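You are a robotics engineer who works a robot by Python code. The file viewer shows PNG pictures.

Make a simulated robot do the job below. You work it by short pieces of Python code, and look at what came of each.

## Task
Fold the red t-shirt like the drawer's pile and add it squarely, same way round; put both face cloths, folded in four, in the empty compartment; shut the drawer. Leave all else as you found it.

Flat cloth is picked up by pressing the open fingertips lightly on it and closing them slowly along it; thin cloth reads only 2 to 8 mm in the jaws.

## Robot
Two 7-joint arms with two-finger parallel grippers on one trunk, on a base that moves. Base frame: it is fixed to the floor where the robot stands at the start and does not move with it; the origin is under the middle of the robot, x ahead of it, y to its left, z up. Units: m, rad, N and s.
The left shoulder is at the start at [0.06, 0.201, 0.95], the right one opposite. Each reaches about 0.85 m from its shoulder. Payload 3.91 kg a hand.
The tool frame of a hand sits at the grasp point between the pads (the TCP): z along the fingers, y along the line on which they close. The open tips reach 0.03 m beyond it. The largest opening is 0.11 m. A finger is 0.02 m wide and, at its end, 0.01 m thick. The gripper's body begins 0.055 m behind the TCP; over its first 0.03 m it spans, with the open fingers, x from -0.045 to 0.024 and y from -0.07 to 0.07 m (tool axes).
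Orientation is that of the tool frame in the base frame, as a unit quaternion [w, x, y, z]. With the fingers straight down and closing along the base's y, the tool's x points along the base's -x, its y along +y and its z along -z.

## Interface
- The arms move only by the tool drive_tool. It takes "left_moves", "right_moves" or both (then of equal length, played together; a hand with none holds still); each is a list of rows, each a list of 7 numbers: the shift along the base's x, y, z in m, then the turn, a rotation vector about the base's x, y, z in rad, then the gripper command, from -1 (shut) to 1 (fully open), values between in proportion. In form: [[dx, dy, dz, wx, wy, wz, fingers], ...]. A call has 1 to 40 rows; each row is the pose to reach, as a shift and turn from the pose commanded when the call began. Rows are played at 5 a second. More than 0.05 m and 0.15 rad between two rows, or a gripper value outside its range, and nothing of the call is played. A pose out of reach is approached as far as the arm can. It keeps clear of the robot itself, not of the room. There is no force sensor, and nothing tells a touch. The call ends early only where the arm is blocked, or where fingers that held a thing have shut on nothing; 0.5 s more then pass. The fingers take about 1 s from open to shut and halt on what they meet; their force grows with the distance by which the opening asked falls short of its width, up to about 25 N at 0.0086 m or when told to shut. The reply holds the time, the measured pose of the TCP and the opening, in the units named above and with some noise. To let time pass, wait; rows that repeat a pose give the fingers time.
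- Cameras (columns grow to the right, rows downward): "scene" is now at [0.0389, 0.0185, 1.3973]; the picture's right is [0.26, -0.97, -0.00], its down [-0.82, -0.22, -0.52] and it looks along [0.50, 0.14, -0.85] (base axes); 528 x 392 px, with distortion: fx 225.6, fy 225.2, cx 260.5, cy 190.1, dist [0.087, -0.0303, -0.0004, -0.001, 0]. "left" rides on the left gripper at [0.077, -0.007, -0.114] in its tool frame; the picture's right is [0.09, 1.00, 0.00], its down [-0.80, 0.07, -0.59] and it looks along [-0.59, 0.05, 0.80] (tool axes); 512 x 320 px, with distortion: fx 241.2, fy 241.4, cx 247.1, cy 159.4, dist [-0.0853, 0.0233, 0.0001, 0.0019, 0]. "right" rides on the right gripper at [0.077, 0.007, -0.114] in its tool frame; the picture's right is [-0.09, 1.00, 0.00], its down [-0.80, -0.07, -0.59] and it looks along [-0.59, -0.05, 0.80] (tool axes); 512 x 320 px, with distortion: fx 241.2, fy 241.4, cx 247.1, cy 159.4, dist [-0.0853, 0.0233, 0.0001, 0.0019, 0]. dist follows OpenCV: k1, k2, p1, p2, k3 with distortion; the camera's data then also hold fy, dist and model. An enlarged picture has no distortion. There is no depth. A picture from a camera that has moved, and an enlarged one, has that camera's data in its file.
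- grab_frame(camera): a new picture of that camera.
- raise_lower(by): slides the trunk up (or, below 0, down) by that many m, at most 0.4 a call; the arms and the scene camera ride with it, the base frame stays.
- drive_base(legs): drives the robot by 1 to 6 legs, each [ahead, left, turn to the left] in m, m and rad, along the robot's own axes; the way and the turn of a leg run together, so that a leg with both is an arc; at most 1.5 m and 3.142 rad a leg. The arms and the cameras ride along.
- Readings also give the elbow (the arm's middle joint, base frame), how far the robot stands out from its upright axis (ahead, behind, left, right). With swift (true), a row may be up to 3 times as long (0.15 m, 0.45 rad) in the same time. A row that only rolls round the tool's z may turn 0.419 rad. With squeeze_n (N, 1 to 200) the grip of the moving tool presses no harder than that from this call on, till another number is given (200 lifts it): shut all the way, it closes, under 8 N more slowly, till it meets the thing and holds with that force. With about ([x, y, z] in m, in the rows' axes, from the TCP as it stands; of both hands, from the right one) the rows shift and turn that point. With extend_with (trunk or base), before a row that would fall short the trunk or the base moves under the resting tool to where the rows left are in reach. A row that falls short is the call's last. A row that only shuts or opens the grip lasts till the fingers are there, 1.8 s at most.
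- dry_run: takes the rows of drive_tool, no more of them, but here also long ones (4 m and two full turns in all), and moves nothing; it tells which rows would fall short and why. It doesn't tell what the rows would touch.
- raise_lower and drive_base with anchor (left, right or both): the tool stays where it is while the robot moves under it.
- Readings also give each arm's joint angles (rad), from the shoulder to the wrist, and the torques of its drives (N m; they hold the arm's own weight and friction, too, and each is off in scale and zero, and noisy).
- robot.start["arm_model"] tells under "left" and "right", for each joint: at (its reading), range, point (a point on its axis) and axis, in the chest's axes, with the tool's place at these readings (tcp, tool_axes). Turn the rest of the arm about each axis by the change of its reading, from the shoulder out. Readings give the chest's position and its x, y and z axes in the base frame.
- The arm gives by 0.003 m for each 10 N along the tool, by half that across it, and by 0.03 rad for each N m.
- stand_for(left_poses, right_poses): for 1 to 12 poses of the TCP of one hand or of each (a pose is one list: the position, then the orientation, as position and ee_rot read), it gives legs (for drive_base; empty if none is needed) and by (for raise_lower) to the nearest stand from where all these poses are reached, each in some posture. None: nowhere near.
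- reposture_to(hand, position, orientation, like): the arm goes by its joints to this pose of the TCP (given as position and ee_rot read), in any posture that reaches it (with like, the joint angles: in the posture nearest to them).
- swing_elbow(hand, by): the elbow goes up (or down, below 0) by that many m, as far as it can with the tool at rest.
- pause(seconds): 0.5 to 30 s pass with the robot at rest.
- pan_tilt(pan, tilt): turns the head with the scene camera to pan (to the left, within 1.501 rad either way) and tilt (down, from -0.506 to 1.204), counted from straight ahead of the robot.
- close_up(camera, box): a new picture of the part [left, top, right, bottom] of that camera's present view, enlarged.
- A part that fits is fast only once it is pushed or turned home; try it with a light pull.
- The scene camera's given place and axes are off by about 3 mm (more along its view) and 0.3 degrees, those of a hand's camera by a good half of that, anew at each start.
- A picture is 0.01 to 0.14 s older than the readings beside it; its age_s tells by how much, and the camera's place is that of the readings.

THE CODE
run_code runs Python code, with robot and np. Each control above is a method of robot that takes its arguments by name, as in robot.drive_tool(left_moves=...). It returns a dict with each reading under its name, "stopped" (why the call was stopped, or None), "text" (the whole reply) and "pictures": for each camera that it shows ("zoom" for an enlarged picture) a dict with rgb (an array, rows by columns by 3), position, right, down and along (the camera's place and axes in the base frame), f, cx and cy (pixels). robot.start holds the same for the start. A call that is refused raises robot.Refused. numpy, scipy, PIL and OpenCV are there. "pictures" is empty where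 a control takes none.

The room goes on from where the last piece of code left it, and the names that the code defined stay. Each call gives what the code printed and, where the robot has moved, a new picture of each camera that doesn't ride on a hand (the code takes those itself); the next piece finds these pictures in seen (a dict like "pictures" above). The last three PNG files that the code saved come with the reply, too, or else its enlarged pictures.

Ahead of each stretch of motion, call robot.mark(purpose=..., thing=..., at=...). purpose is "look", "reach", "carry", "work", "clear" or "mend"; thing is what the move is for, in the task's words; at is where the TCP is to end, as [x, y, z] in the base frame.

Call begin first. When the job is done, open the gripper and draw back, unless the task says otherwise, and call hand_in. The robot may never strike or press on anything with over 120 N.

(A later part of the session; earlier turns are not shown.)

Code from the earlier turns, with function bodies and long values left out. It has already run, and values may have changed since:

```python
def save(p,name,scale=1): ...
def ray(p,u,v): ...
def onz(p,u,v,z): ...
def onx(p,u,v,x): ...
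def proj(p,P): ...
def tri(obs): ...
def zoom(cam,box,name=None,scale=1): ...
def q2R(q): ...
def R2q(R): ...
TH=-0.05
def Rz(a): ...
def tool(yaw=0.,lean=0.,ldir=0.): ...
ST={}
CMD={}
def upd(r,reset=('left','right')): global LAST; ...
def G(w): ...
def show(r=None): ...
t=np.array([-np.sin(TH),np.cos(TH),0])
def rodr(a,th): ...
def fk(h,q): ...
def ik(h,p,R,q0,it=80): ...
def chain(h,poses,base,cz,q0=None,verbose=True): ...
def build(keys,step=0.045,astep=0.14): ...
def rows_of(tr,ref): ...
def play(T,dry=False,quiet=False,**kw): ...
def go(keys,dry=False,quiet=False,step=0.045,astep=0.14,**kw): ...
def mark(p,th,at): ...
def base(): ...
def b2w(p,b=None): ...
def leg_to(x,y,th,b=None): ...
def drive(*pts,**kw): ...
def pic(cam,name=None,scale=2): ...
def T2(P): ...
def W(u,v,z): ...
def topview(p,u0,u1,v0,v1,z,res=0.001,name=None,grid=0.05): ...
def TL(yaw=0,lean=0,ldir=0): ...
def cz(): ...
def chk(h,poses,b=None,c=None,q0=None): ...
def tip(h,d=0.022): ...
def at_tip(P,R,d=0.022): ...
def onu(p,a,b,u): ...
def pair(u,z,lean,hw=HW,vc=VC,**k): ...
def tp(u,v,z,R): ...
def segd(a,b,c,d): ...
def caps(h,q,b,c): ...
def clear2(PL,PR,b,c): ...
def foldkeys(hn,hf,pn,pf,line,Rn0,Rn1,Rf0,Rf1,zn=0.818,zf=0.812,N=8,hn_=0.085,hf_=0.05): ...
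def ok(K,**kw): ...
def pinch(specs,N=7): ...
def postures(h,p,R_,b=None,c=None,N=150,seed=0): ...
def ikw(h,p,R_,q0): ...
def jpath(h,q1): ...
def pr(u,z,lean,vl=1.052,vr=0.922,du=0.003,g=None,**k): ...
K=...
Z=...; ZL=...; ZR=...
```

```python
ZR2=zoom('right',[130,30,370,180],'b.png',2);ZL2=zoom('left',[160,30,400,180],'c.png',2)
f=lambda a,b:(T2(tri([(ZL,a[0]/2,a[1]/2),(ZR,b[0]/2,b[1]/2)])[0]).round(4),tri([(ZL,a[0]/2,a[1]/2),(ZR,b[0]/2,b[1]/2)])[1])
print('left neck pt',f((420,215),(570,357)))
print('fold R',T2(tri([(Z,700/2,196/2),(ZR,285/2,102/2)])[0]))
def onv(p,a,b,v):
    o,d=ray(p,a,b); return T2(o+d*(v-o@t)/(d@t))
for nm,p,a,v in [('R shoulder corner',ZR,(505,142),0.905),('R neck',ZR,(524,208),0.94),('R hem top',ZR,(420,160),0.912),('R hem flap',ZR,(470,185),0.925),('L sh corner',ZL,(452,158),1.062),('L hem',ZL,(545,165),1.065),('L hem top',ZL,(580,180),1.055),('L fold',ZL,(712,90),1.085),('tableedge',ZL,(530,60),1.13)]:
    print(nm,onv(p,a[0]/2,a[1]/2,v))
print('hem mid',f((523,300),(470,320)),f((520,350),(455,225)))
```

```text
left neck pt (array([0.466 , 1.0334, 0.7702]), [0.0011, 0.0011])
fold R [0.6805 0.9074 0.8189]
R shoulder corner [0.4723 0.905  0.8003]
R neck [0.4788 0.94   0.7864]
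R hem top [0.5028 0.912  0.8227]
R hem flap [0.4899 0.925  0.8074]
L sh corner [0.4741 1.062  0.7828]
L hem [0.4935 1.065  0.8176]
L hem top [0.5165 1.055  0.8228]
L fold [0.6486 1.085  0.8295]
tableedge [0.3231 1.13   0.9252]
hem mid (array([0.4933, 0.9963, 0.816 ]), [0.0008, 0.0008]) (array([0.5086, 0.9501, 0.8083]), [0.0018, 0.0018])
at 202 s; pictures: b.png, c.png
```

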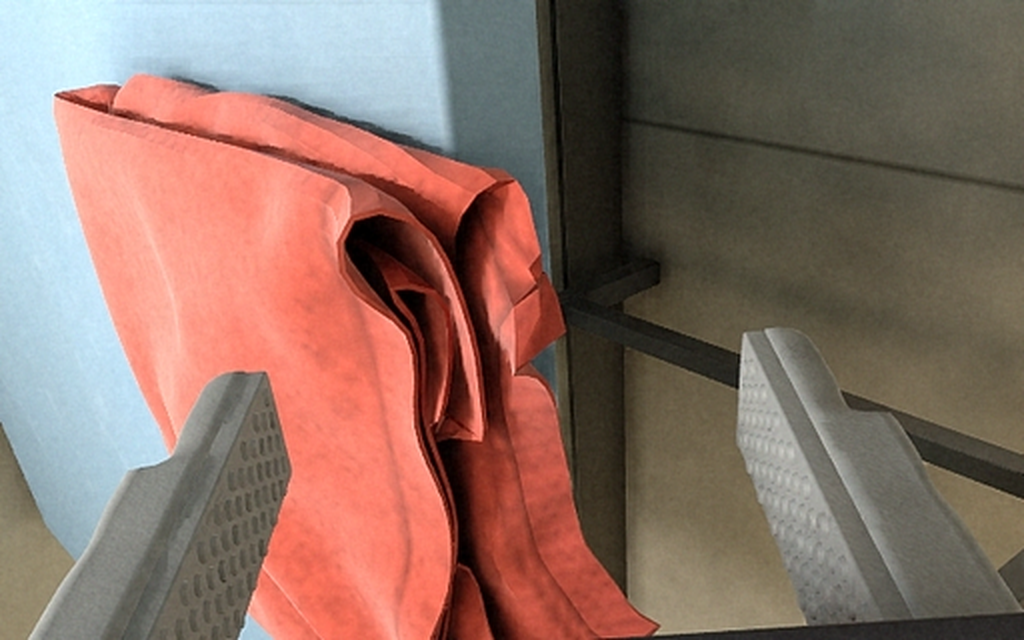

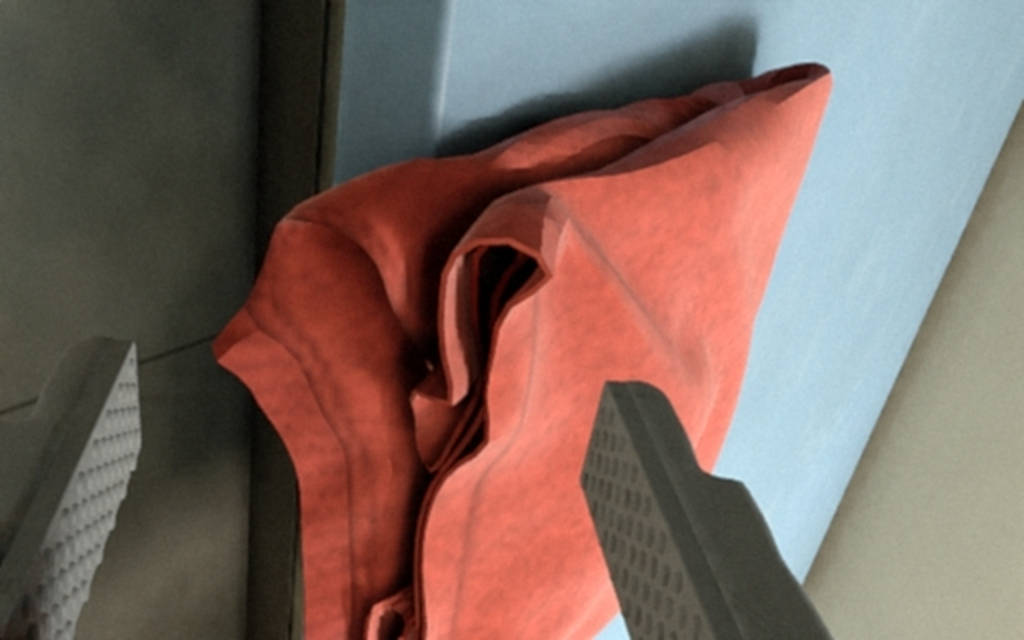

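```python
def lw(Lu,Lz,w,th,g=None,**k):
    a=np.radians(th)
    return pr(Lu+w/2*np.cos(a),Lz+w/2*np.sin(a),th,1.051,0.927,du=0,g=G(w) if g is None else g,**k)
K1=[lw(0.445,0.752,0.104,55,n=3,step=0.025),lw(0.484,0.752,0.102,55,step=0.02),lw(0.486,0.757,0.075,55,n=2)]
K2=[lw(0.487,0.758,0.062,55,n=2)]
ws=np.linspace(0.062,0.010,7)[1:]
K3=[lw(0.487,0.8085-w*np.sin(np.radians(55)),w,55,g=G(max(0,w-0.010))) for w in ws]
if ok(K1+K2+K3):
    go(K1)
    ZR=pic('right','b.png');ZL=pic('left','c.png')
```

```text
DRY 15 rows: left hand would fall short: row 2, 3 (row 2: the arm would meet the robot's body; short by 0.017 m and 0.035 rad; another posture of the arm reaches the last pose; with extend_with the robot looks for a place from which the rows are in reach)
right hand would fall short: row 2, 3, 4 (row 2: the arm would meet the robot's body; short by 0.018 m and 0.035 rad; another posture of the arm reaches the last pose; with extend_with the robot looks for a place from which the rows are in reach)
at 202 s; pictures: scene
```

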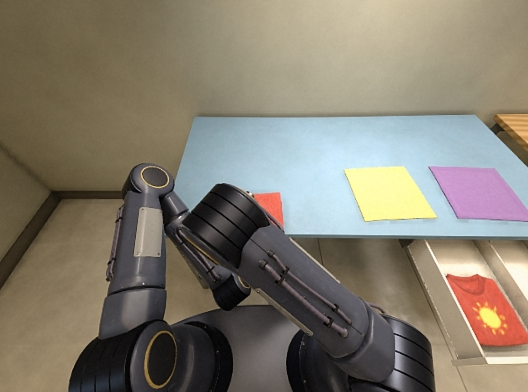

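```python
B=W(-0.06,0.985,0)
drive((B[0],B[1],TH),anchor='both')
if ok(K1+K2+K3):
    go(K1)
    ZR=pic('right','b.png');ZL=pic('left','c.png')
```

```text
t 204.5 stopped None base [-0.0148, 0.9876, -0.05] chest z 1.1008
  left [0.4695, 1.0301, 0.8558] z-axis [ 0.76 -0.04 -0.64] w 0.0746 q [0.239, 1.241, 0.59, 2.14, -2.613, 1.302, 0.634] elb [0.375, 1.278, 1.178]
  right [0.4621, 0.9045, 0.8557] z-axis [ 0.77 -0.04 -0.64] w 0.0754 q [-0.925, 1.26, -0.595, 2.129, 0.401, -0.693, -1.253] elb [0.242, 0.979, 1.286]
DRY 15 rows: every row is in reach
t 206.3 stopped None base [-0.0146, 0.9876, -0.05] chest z 1.1008
  left [0.535, 1.0258, 0.8049] z-axis [ 0.82 -0.04 -0.57] w 0.0746 q [0.239, 1.382, 0.485, 1.876, -2.796, 1.201, 0.656] elb [0.386, 1.264, 1.134]
  right [0.5297, 0.9017, 0.8051] z-axis [ 0.82 -0.04 -0.58] w 0.0751 q [-0.791, 1.459, -0.613, 1.862, 0.396, -0.724, -1.239] elb [0.285, 0.982, 1.219]
at 208 s; pictures: scene, b.png, c.png
```

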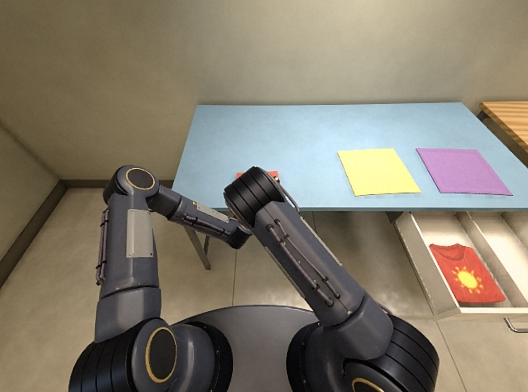

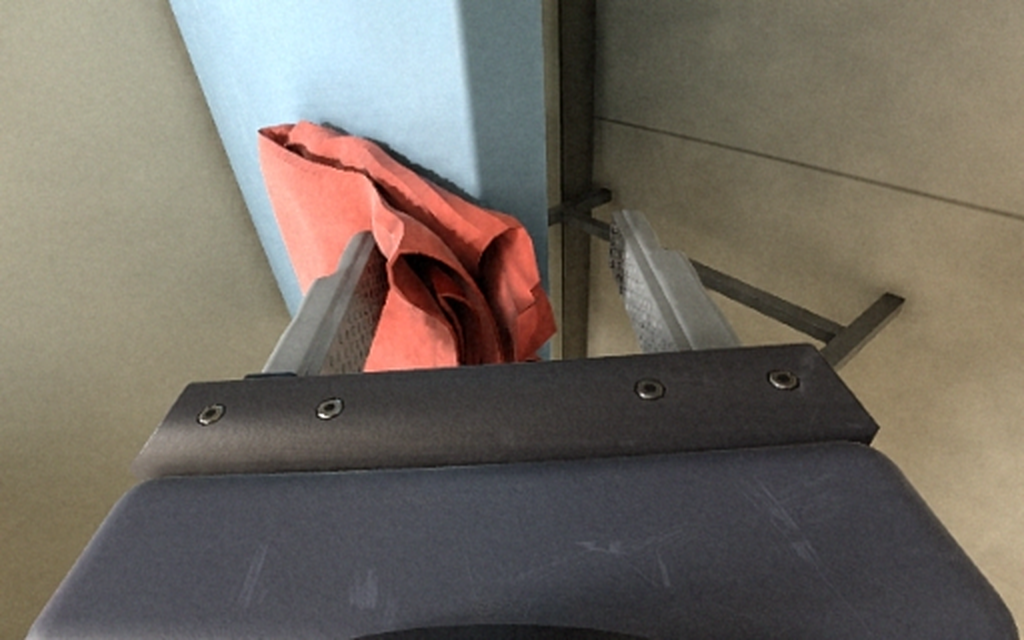

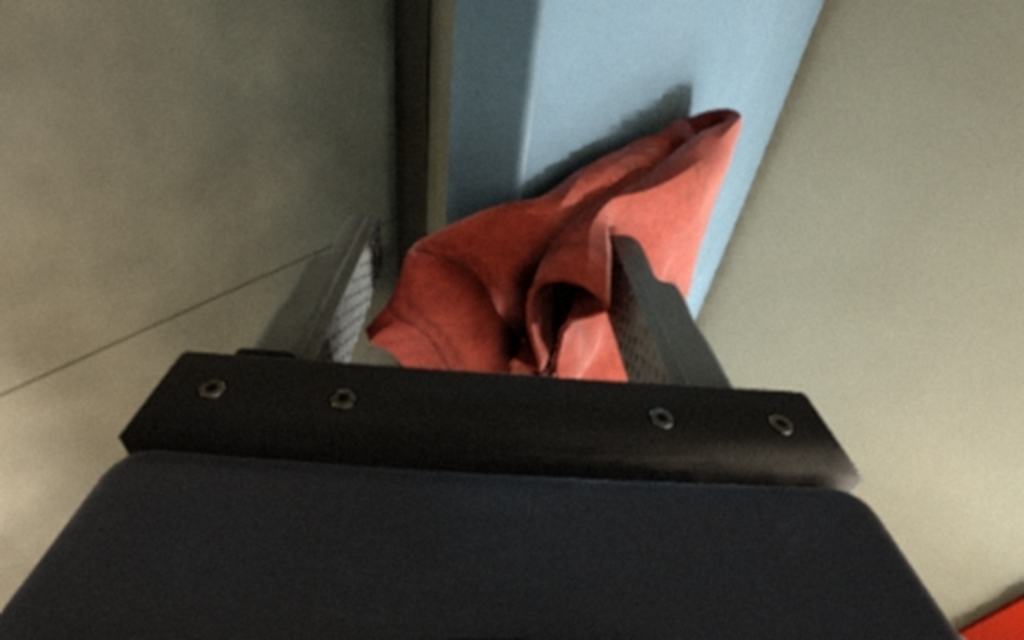

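```python
go(K2+K3+[dict(left=(None,None,-1),right=(None,None,-1))])
print(T2(ST['left'][0]-CMD['left'][0]),T2(ST['right'][0]-CMD['right'][0]))
ZR=pic('right','b.png');ZL=pic('left','c.png')
```

```text
t 213.7 stopped None base [-0.0146, 0.9876, -0.05] chest z 1.101
  left [0.5181, 1.0263, 0.8232] z-axis [ 0.82 -0.04 -0.56] w 0.009 q [0.239, 1.353, 0.51, 1.957, -2.78, 1.267, 0.661] elb [0.384, 1.267, 1.143]
  right [0.512, 0.9032, 0.8235] z-axis [ 0.83 -0.04 -0.56] w 0.008 q [-0.834, 1.415, -0.607, 1.948, 0.403, -0.766, -1.225] elb [0.273, 0.986, 1.235]
[ 0.0009 -0.0001  0.0016] [0.0009 0.0007 0.0019]
at 214 s; pictures: scene, b.png, c.png
```

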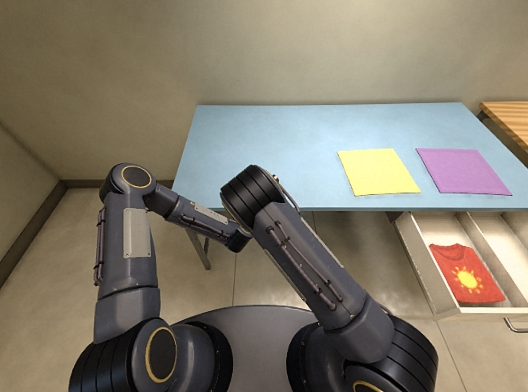

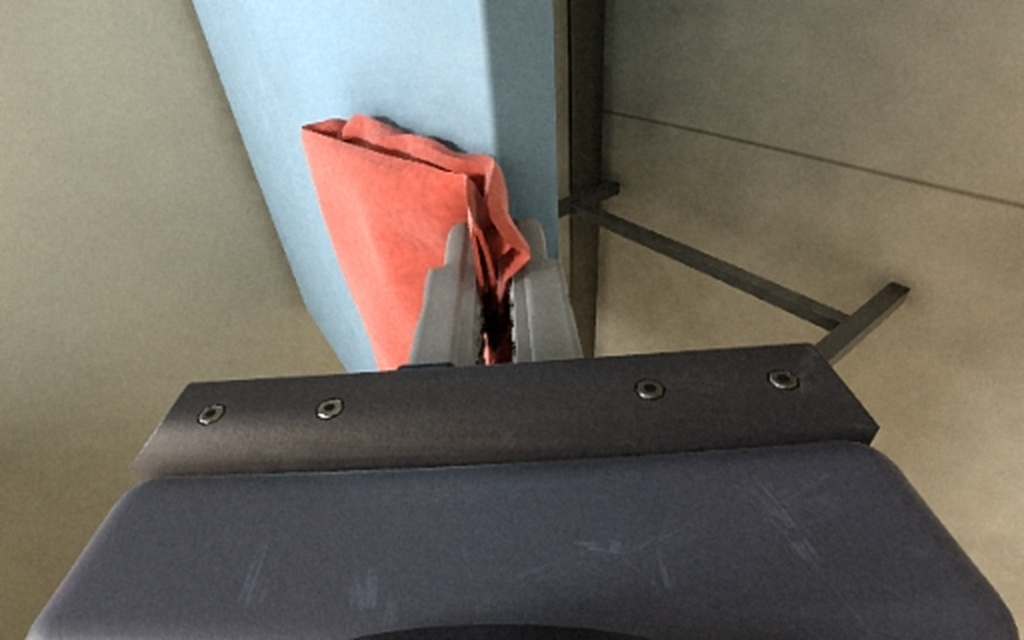

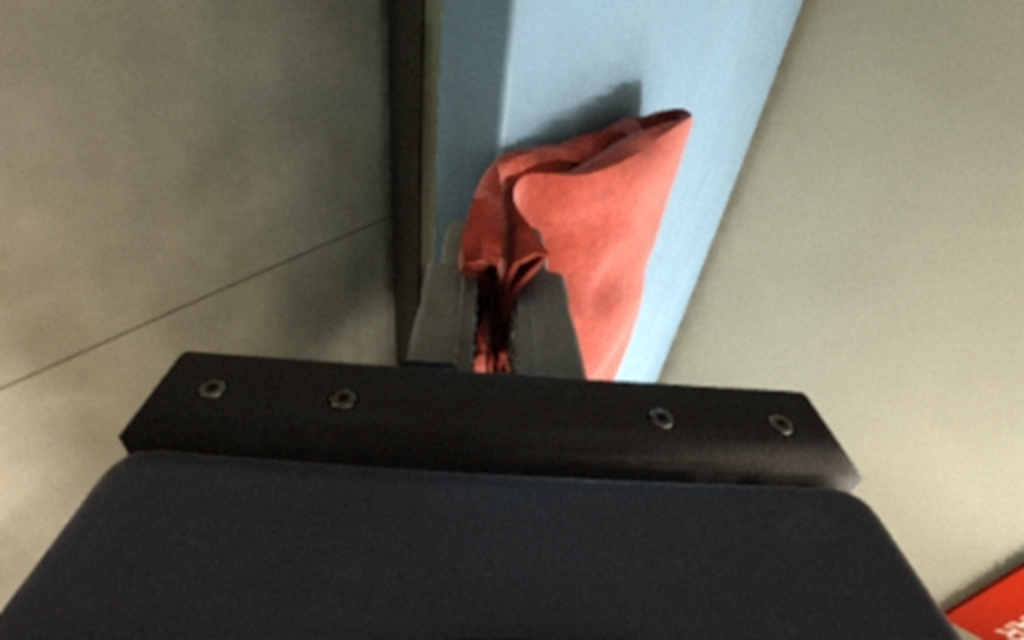

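```python
def pq(u,z,lean,**k): return pr(u,z,lean,1.051,0.927,du=0,**k)
mark('carry','red t-shirt',W(0.34,0.165,0.72))
K=[pq(0.497,0.86,48,step=0.025),pq(0.515,0.93,32,step=0.03),pq(0.50,0.99,15,step=0.03),pq(0.40,1.0,5,step=0.035)]
if ok(K):
    go(K)
    ZR=pic('right','b.png');ZL=pic('left','c.png')
    Z=zoom('scene',[200,140,320,230],'a.png',2)
```

```text
DRY 12 rows: every row is in reach
t 217.8 stopped None base [-0.0146, 0.9876, -0.05] chest z 1.1008
  left [0.4489, 1.0294, 1.0301] z-axis [ 0.09 -0.01 -1.  ] w 0.0086 q [0.232, 0.796, 0.979, 1.728, -1.023, 1.307, -0.468] elb [0.301, 1.306, 1.304]
  right [0.4435, 0.9063, 1.0303] z-axis [ 0.09 -0.   -1.  ] w 0.0074 q [-1.002, 0.723, -0.796, 1.714, 0.169, 0.915, -1.356] elb [0.163, 0.866, 1.404]
at 219 s; pictures: scene, b.png, c.png, a.png
```

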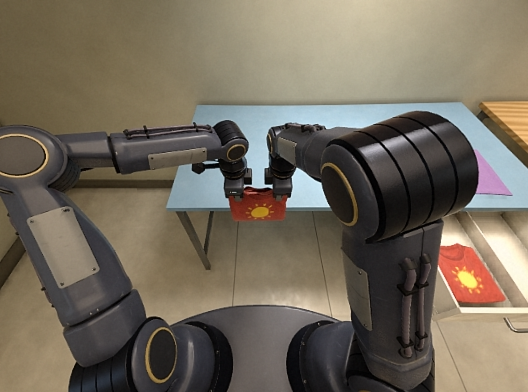

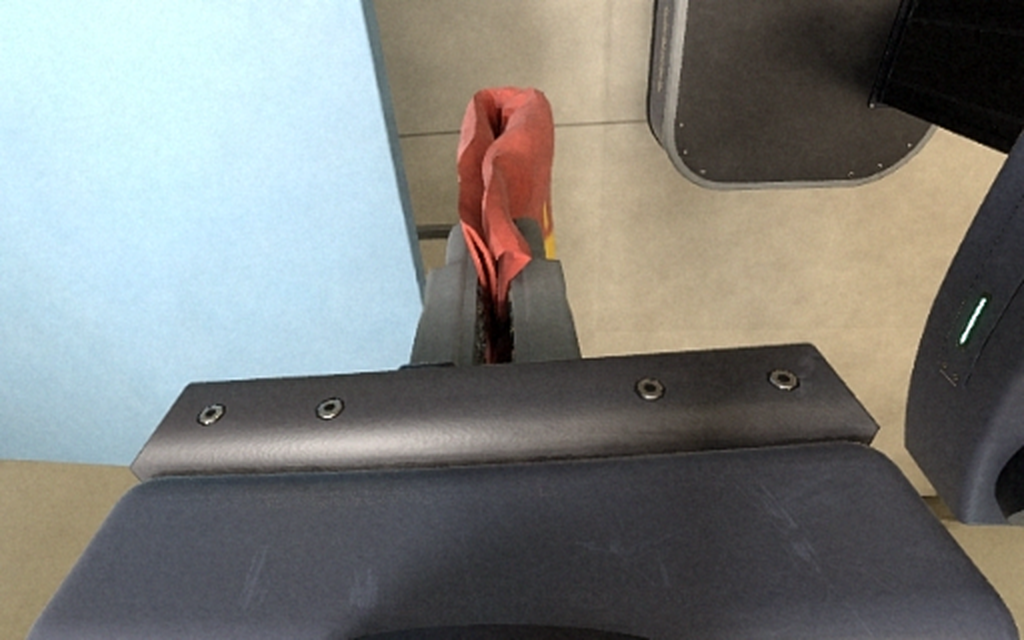

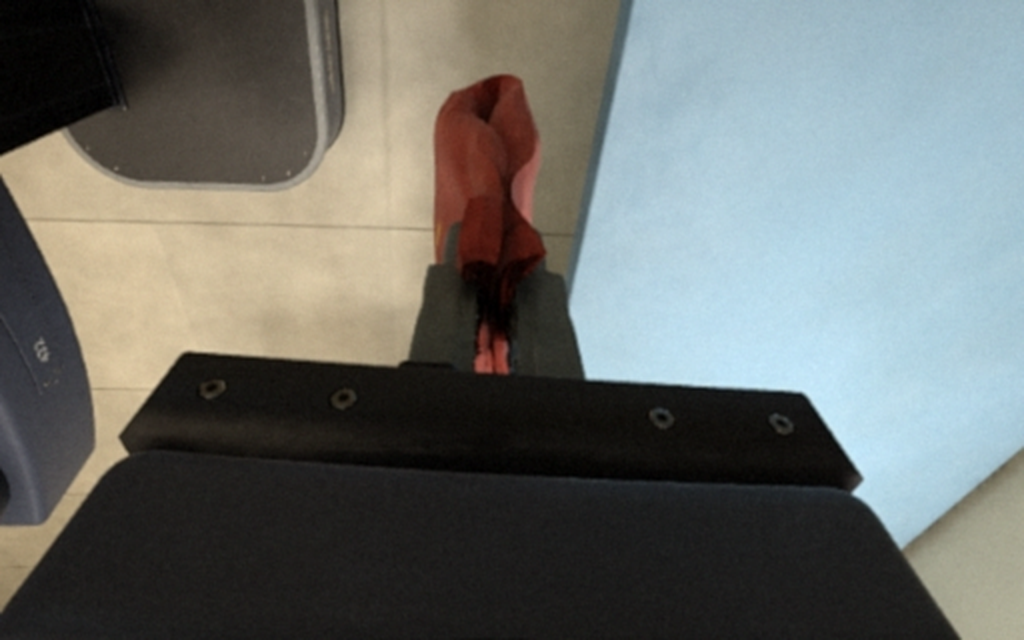

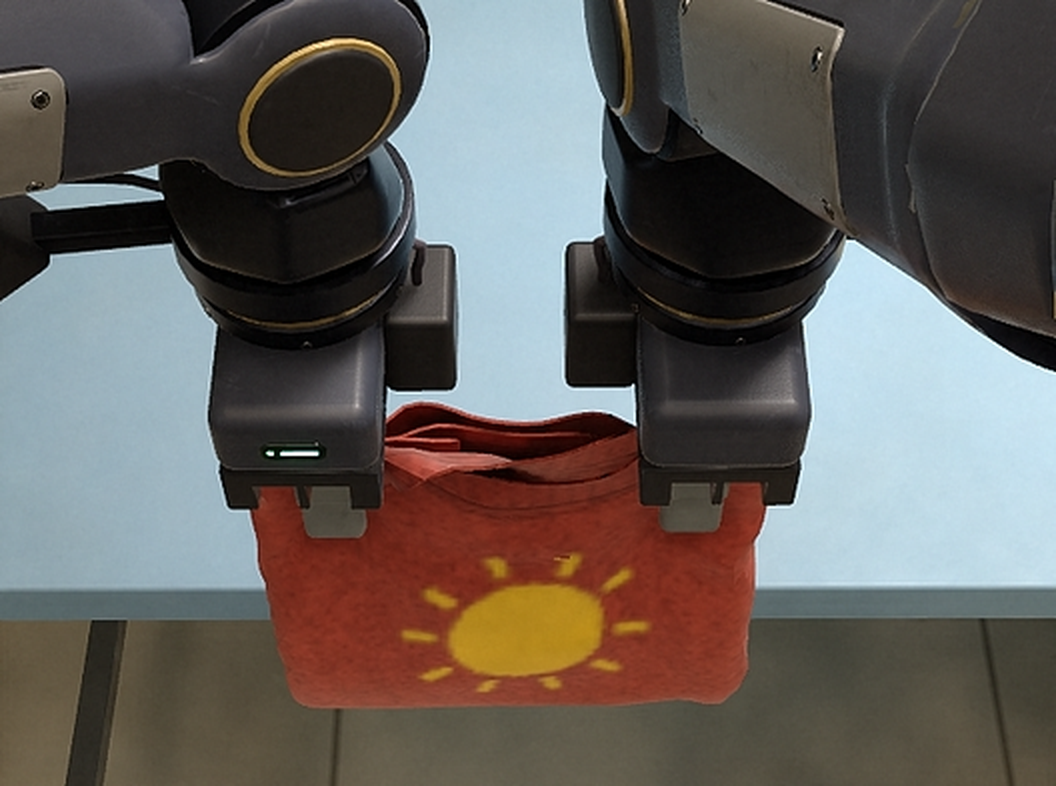

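```python
print('tips',T2(tip('left',0.03)),T2(tip('right',0.03)))
for nm,a,p,b in [('bottom L near',(300,705),ZL,(450,92)),('bottom R near',(728,702),ZR,(540,90))]:
    X,e=tri([(Z,a[0]/2,a[1]/2),(p,b[0]/2,b[1]/2)]);print(nm,T2(X),e)
print([onv(ZL,500/2,75/2,v) for v in (1.075,1.085)],[onv(ZR,505/2,88/2,v) for v in (0.895,0.905)])
print([onu(Z,a/2,b/2,0.385) for a,b in [(258,530),(762,530),(285,680),(748,670),(500,707),(527,630)]])
B=W(-0.13,0.225,0)
drive((B[0],B[1],TH))
upd(robot.pan_tilt(pan=0.0,tilt=1.0),reset=())
ZR=pic('right','b.png');ZL=pic('left','c.png')
Z=zoom('scene',[180,130,340,250],'a.png',2)
```

```text
tips [0.4   1.051 1.   ] [0.4   0.927 1.   ]
bottom L near [0.3861 1.0758 0.8844] [0.0, 0.0]
bottom R near [0.3862 0.9044 0.8824] [0.0038, 0.0038]
[array([0.4178, 1.075 , 0.8203]), array([0.4109, 1.085 , 0.8816])] [array([0.4004, 0.895 , 0.9026]), array([0.4049, 0.905 , 0.8494])]
[array([0.385 , 1.0793, 1.0037]), array([0.385 , 0.9055, 1.0034]), array([0.385 , 1.0797, 0.9049]), array([0.385 , 0.9025, 0.9118]), array([0.385 , 0.9974, 0.8845]), array([0.385 , 0.9867, 0.9401])]
t 223.6 stopped None base [-0.1156, 0.2326, -0.055] chest z 1.1008
  left [0.3429, 0.2708, 1.03] z-axis [ 0.09 -0.01 -1.  ] w 0.0086 q [0.232, 0.796, 0.979, 1.728, -1.023, 1.307, -0.469] elb [0.195, 0.548, 1.304]
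  right [0.3373, 0.1476, 1.0298] z-axis [ 0.09 -0.01 -1.  ] w 0.0074 q [-1.0, 0.723, -0.796, 1.714, 0.169, 0.913, -1.356] elb [0.057, 0.108, 1.404]
at 225 s; pictures: scene, b.png, c.png, a.png
```

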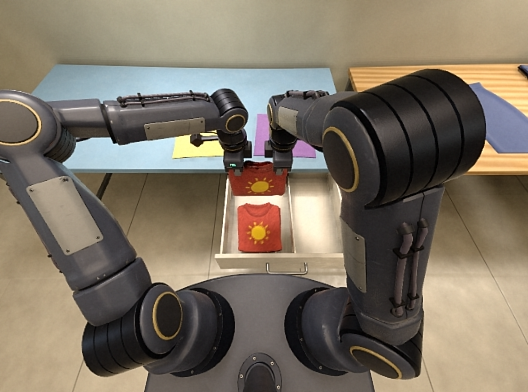

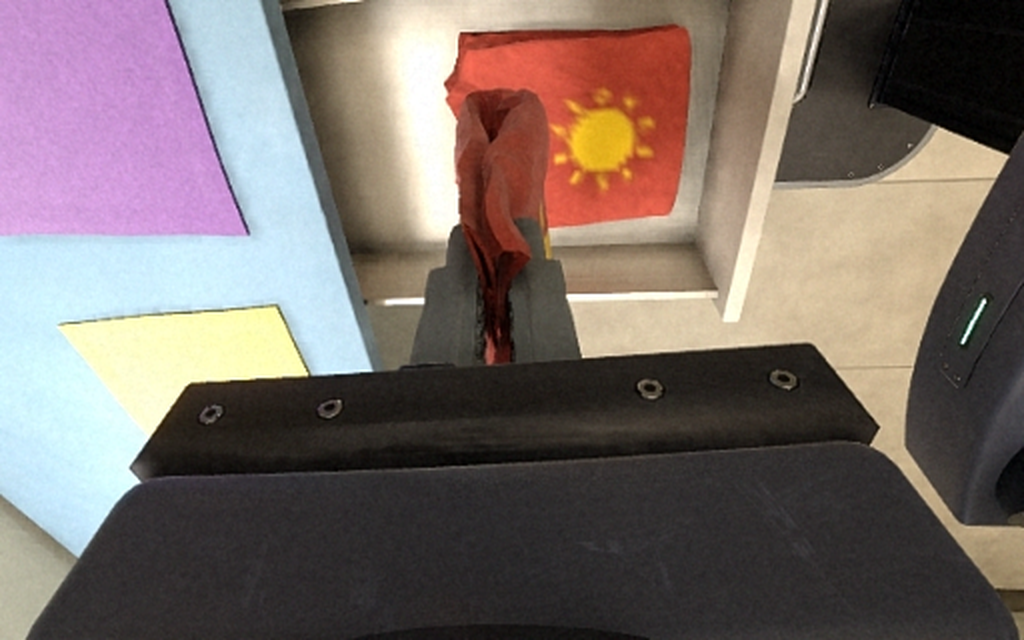

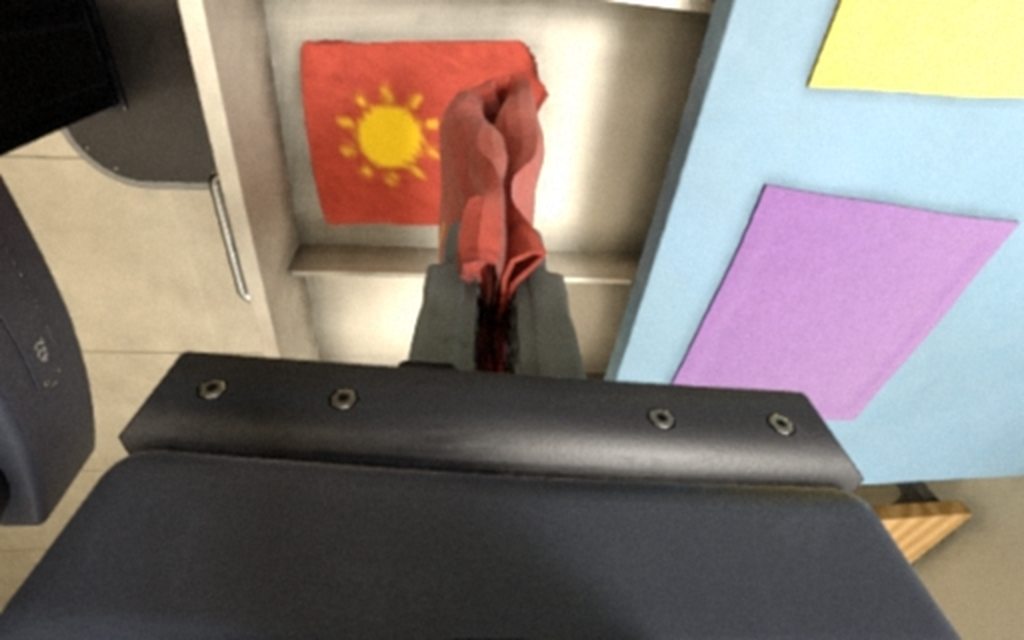

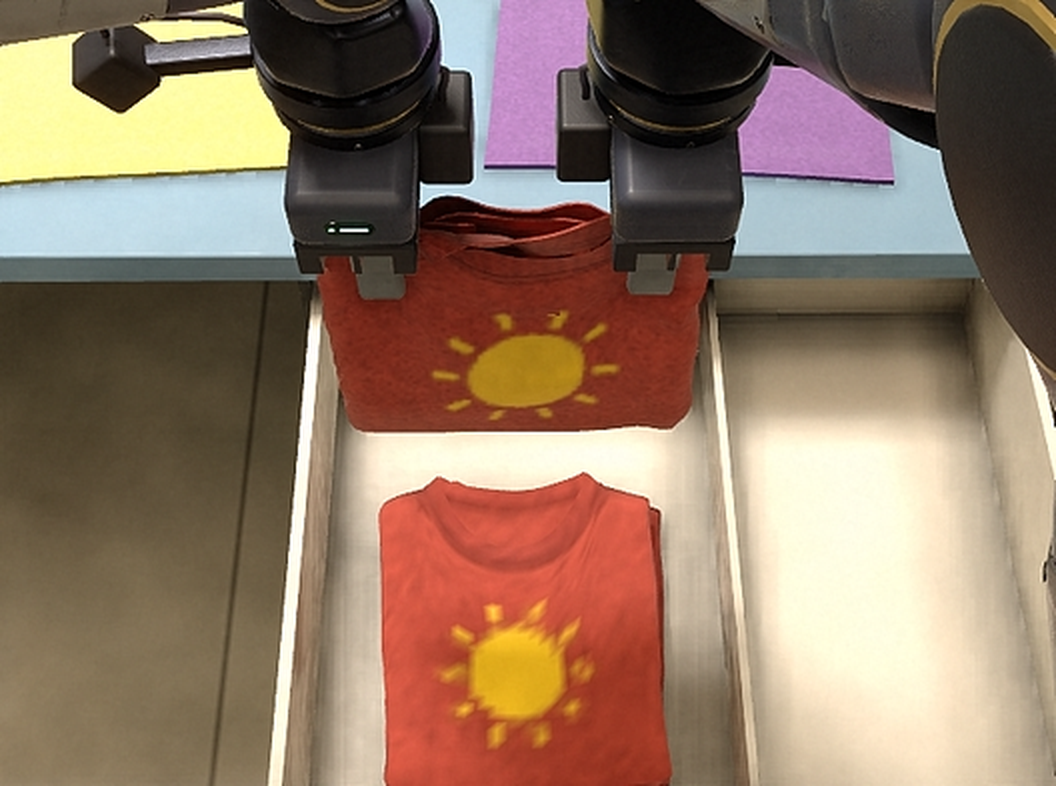

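```python
ZR2=zoom('right',[200,0,370,125],'b.png',2);ZL2=zoom('left',[135,5,305,125],'c.png',2)
Zq=zoom('scene',[220,190,300,260],'a.png',2)
print('tips',T2(tip('left',0.03)),T2(tip('right',0.03)))
for nm,a,b in [('sun',(389,137),(602,139)),('nearL',(303,44),(671,213)),('nearR',(326,223),(687,31))]:
    X,e=tri([(ZL,a[0]/2,a[1]/2),(ZR,b[0]/2,b[1]/2)]);print(nm,T2(X),e)
```

```text
tips [0.3316 0.2875 1.0001] [0.3321 0.1643 0.9999]
sun [0.264  0.2262 0.6724] [0.0013, 0.0013]
nearL [0.1928 0.3036 0.6759] [0.0023, 0.0023]
nearR [0.1969 0.1373 0.6788] [0.0009, 0.0009]
at 225 s; pictures: b.png, c.png, a.png
```

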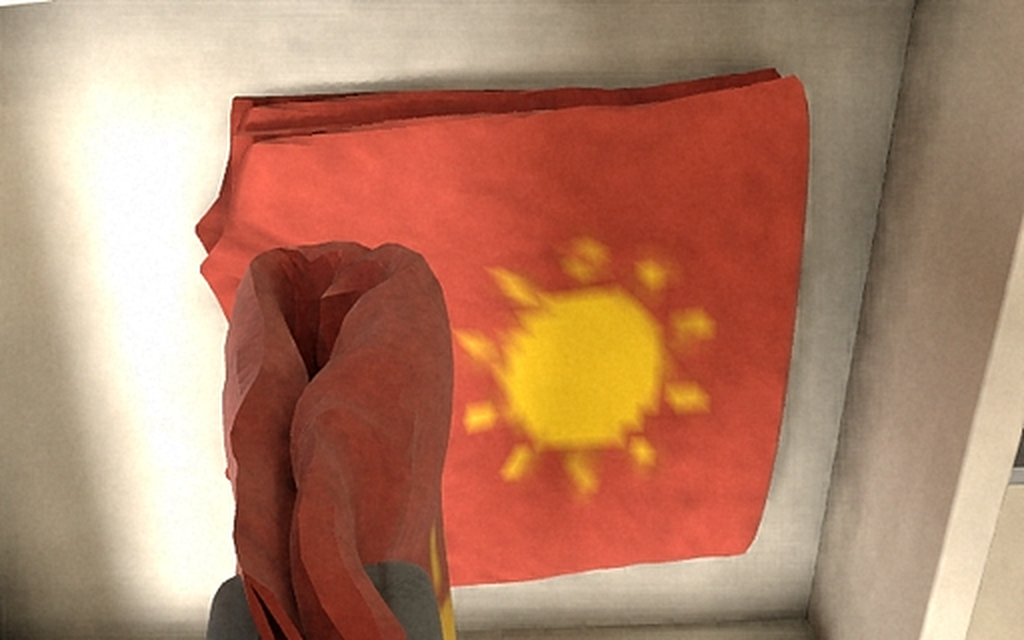

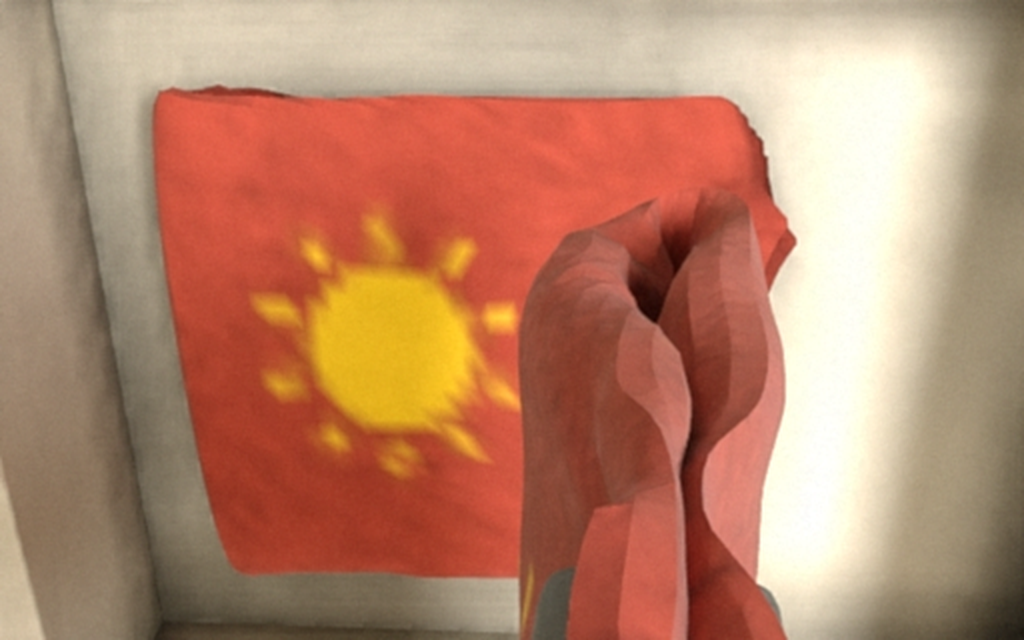

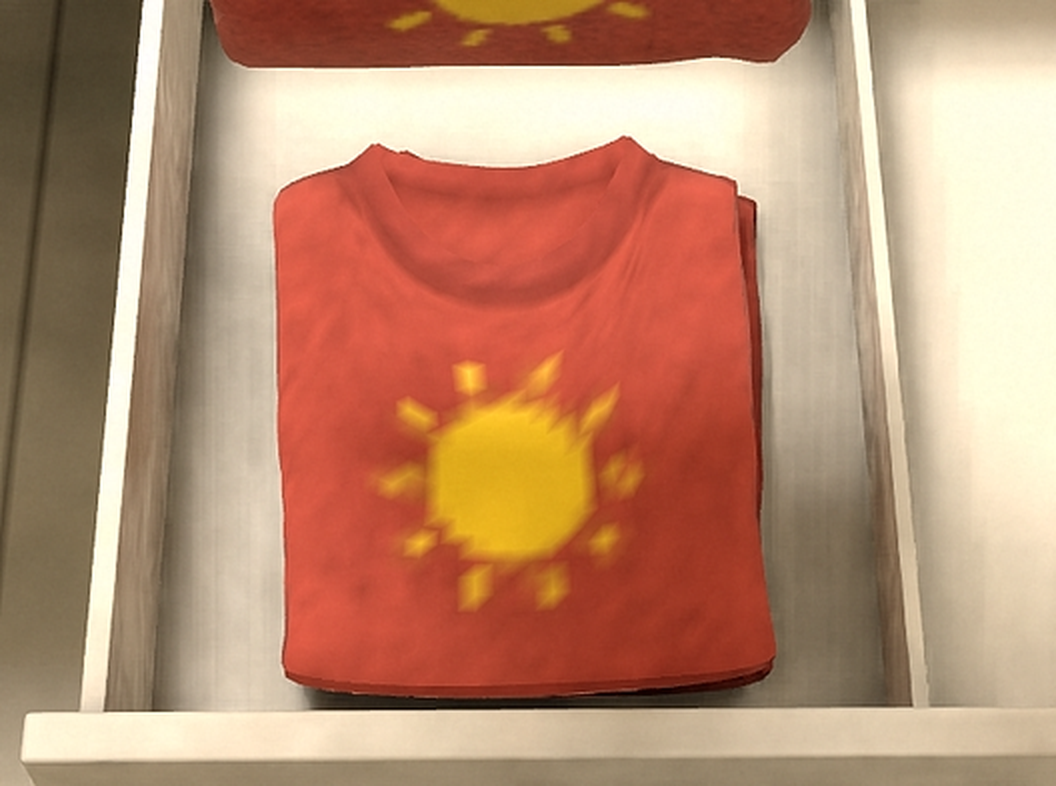

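```python
YW=2.5
def pd(u,z,lean,g=None,**k):
    vc=0.2195+(u-0.195)*np.tan(np.radians(YW));s=np.sin(np.radians(YW))*0.062
    a=tp(u-s,vc+0.062,z,TL(-90+YW,lean,YW));b=tp(u+s,vc-0.062,z,TL(90+YW,lean,YW))
    if g is not None: a+=(g,);b+=(g,)
    return dict(left=a,right=b,**k)
KA=[pd(0.225,0.93,2,step=0.035),pd(0.198,0.86,0,step=0.03),pd(0.197,0.825,-3,step=0.018)]
KB=[pd(0.20,0.808,-5)]+[pd(0.212+0.128*np.sin(a),0.699+0.106*np.cos(a),-8-17*a/(np.pi/2)) for a in np.radians([5,15,26,37,48,59,70,80,90])]
if ok(KA+KB):
    mark('carry','red t-shirt',KB[-1]['right'][0])
    go(KA)
    ZR=pic('right','b.png');ZL=pic('left','c.png')
```

```text
DRY 19 rows: every row is in reach
t 227.8 stopped None base [-0.1156, 0.2325, -0.055] chest z 1.1008
  left [0.21, 0.2722, 0.8554] z-axis [-0.06  0.01 -1.  ] w 0.0086 q [0.185, 1.033, 0.698, 2.147, -1.349, 0.941, 0.051] elb [0.244, 0.521, 1.245]
  right [0.2086, 0.147, 0.8553] z-axis [-0.06 -0.   -1.  ] w 0.0074 q [-0.819, 0.934, -0.497, 2.138, 0.297, 0.365, -1.435] elb [0.123, 0.132, 1.358]
at 228 s; pictures: scene, b.png, c.png
```

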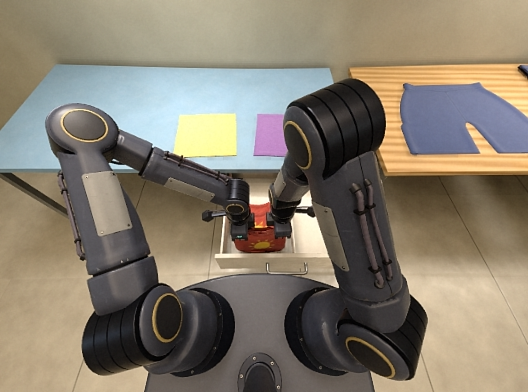

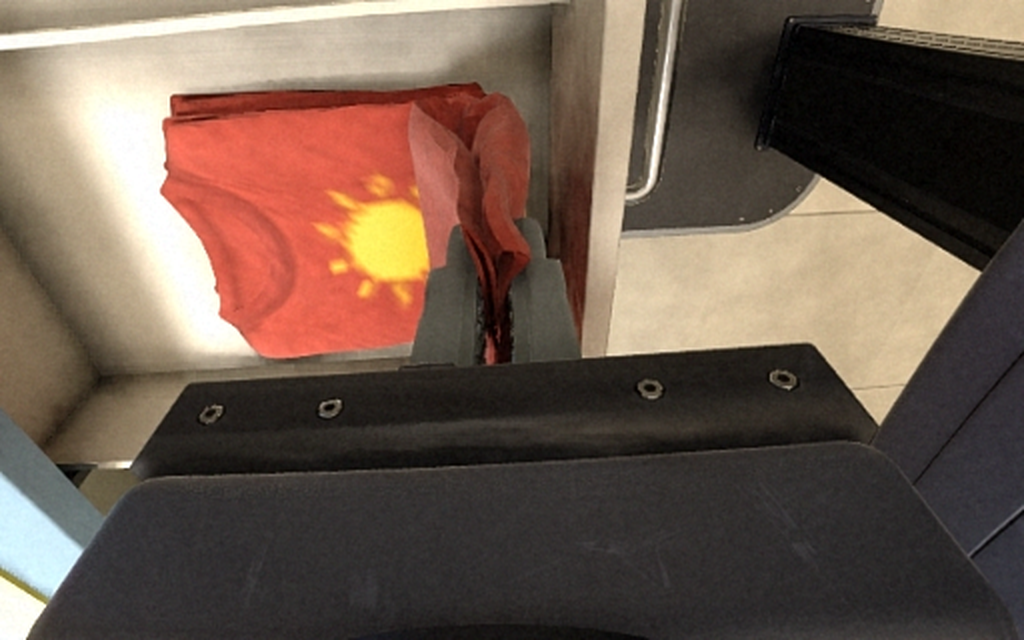

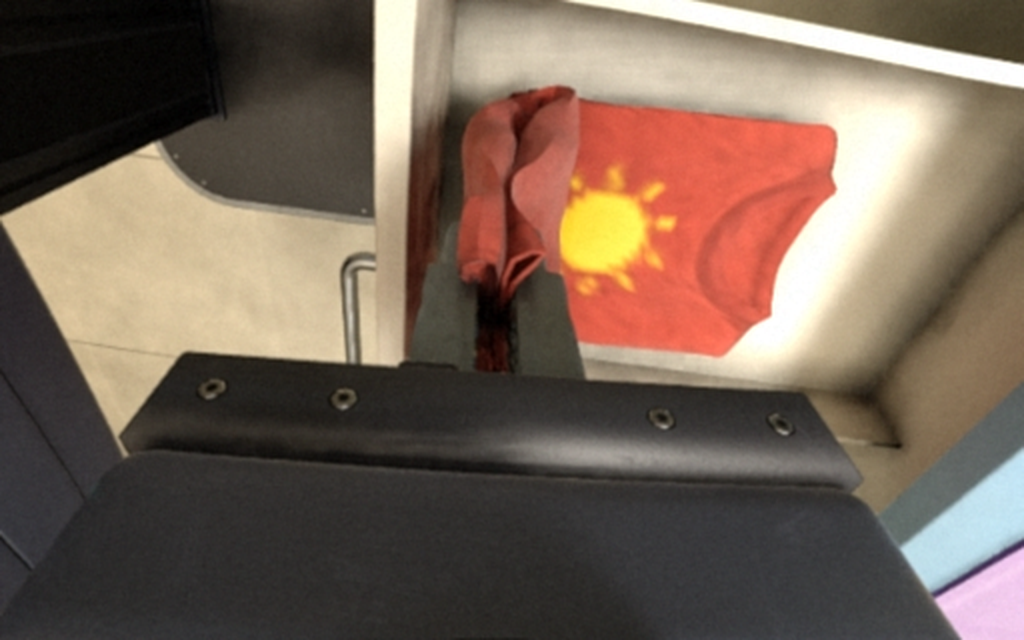

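```python
go(KB)
ZR=pic('right','b.png');ZL=pic('left','c.png')
Z=zoom('scene',[215,195,305,263],'a.png',2)
```

```text
t 230.7 stopped None base [-0.1156, 0.2325, -0.055] chest z 1.0998
  left [0.3638, 0.2708, 0.7271] z-axis [-0.43  0.   -0.91] w 0.0086 q [0.232, 1.569, 0.667, 1.114, -1.026, 1.328, -0.794] elb [0.286, 0.483, 1.074]
  right [0.3626, 0.1463, 0.7274] z-axis [-0.42  0.   -0.91] w 0.0074 q [-0.382, 1.527, -0.45, 1.066, 0.253, 1.112, -1.484] elb [0.251, 0.121, 1.157]
at 233 s; pictures: scene, b.png, c.png, a.png
```

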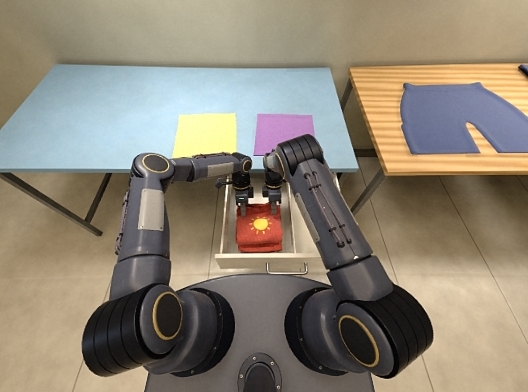

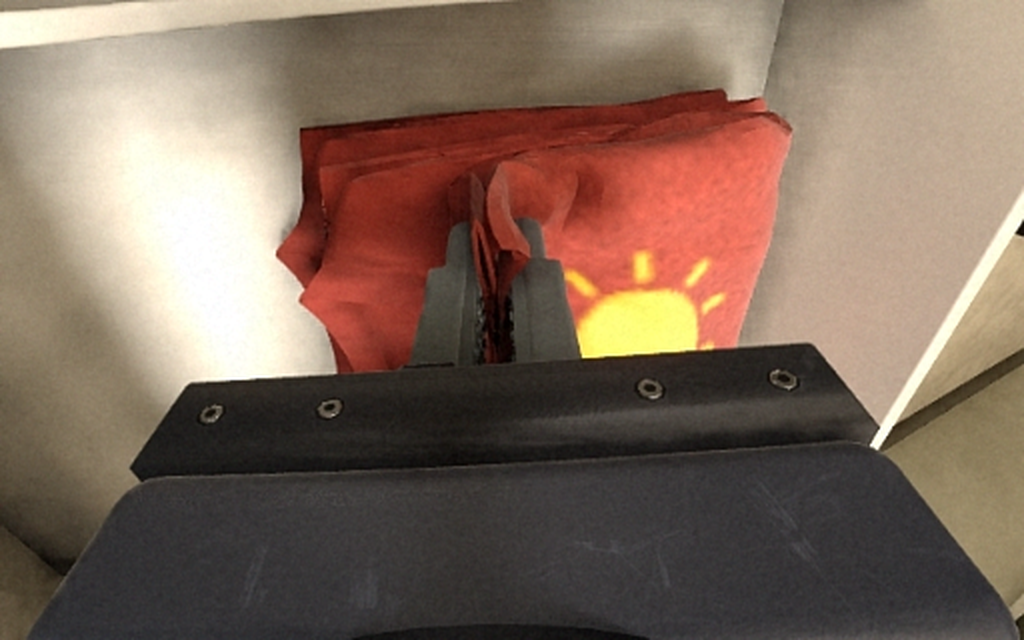

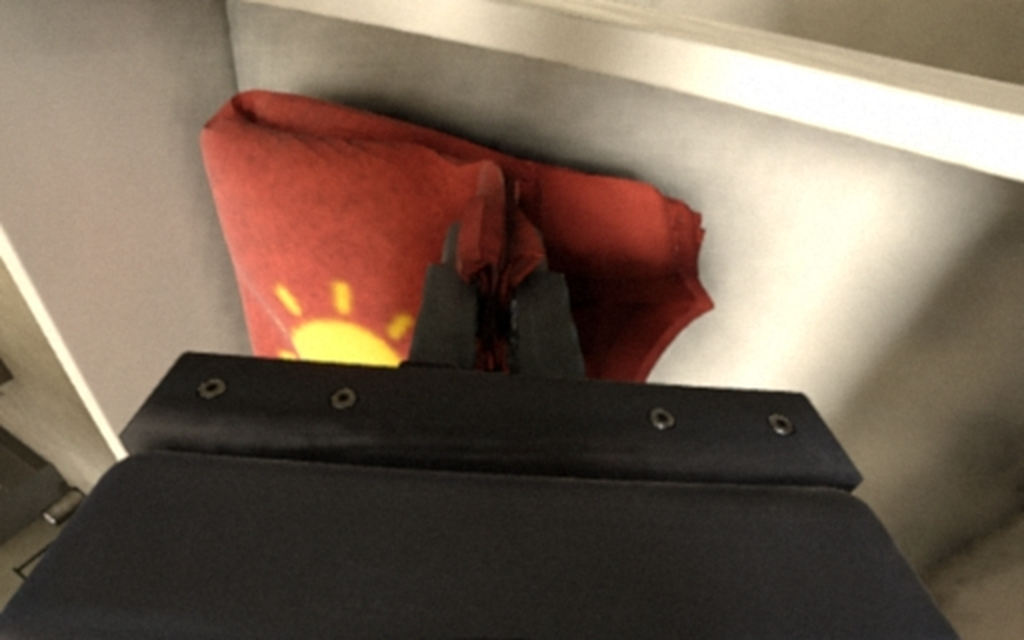

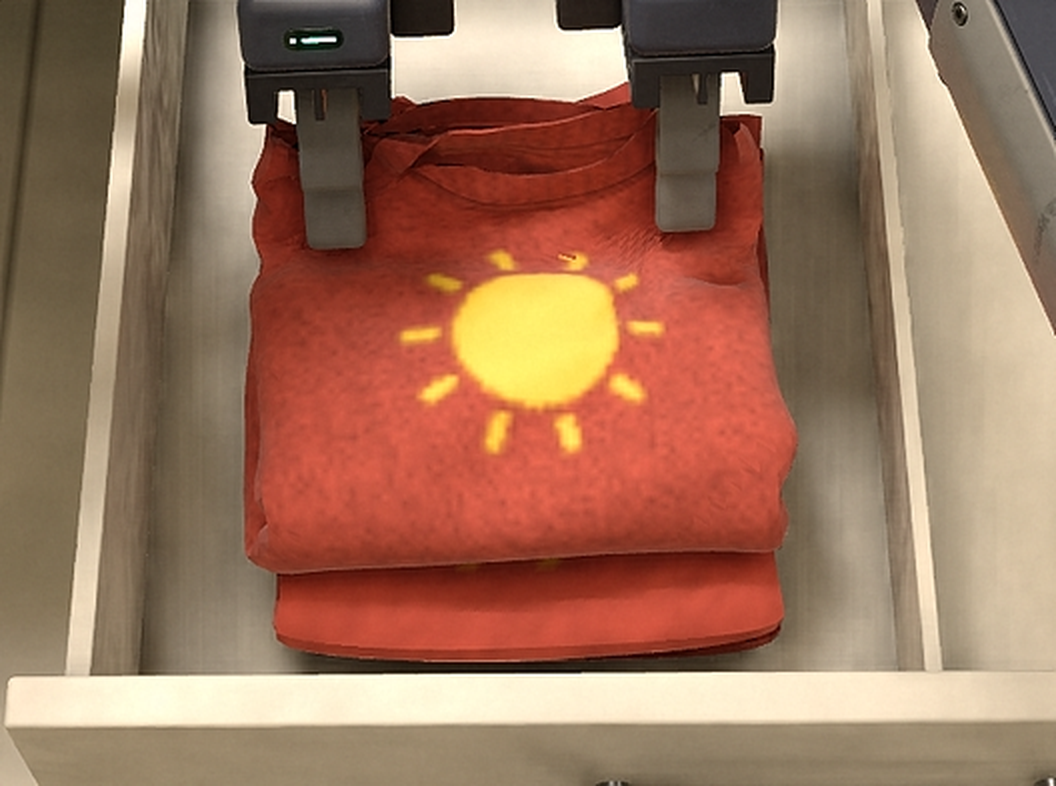

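```python
for nm,a,z in [('mine near',(520,562),0.693),('mine nearL',(250,560),0.693),('mine nearR',(785,545),0.693),('pile near',(520,650),0.67),('pile L',(277,630),0.67),('pile R',(783,620),0.67),('sun',(535,338),0.715),('mine L',(248,400),0.695),('mine R',(795,440),0.70)]:
    print(nm,T2(onz(Z,a[0]/2,a[1]/2,z)))
for nm,a,p,b in [('nearL',(250,555),ZL,(240,95)),('nearR',(785,530),ZR,(790,125)),('ray',(420,335),ZL,(342,297)),('ray R',(645,328),ZR,(642,267))]:
    X,e=tri([(Z,a[0]/2,a[1]/2),(p,b[0]/2,b[1]/2)]);print(nm,T2(X),e)
ZR2=zoom('right',[200,70,320,170],'b.png',2);ZL2=zoom('left',[190,70,310,170],'c.png',2)
```

```text
mine near [0.2136 0.2265 0.693 ]
mine nearL [0.2147 0.3172 0.693 ]
mine nearR [0.2191 0.137  0.693 ]
pile near [0.1909 0.2266 0.67  ]
pile L [0.1981 0.3093 0.67  ]
pile R [0.2008 0.1369 0.67  ]
sun [0.2853 0.2211 0.715 ]
mine L [0.2713 0.3208 0.695 ]
mine R [0.2538 0.1322 0.7   ]
nearL [0.2171 0.3153 0.693 ] [0.0022, 0.0022]
nearR [0.2183 0.1374 0.7091] [0.001, 0.001]
ray [0.2862 0.2592 0.7183] [0.0017, 0.0017]
ray R [0.2882 0.181  0.7134] [0.0024, 0.0024]
at 238 s; pictures: b.png, c.png
```

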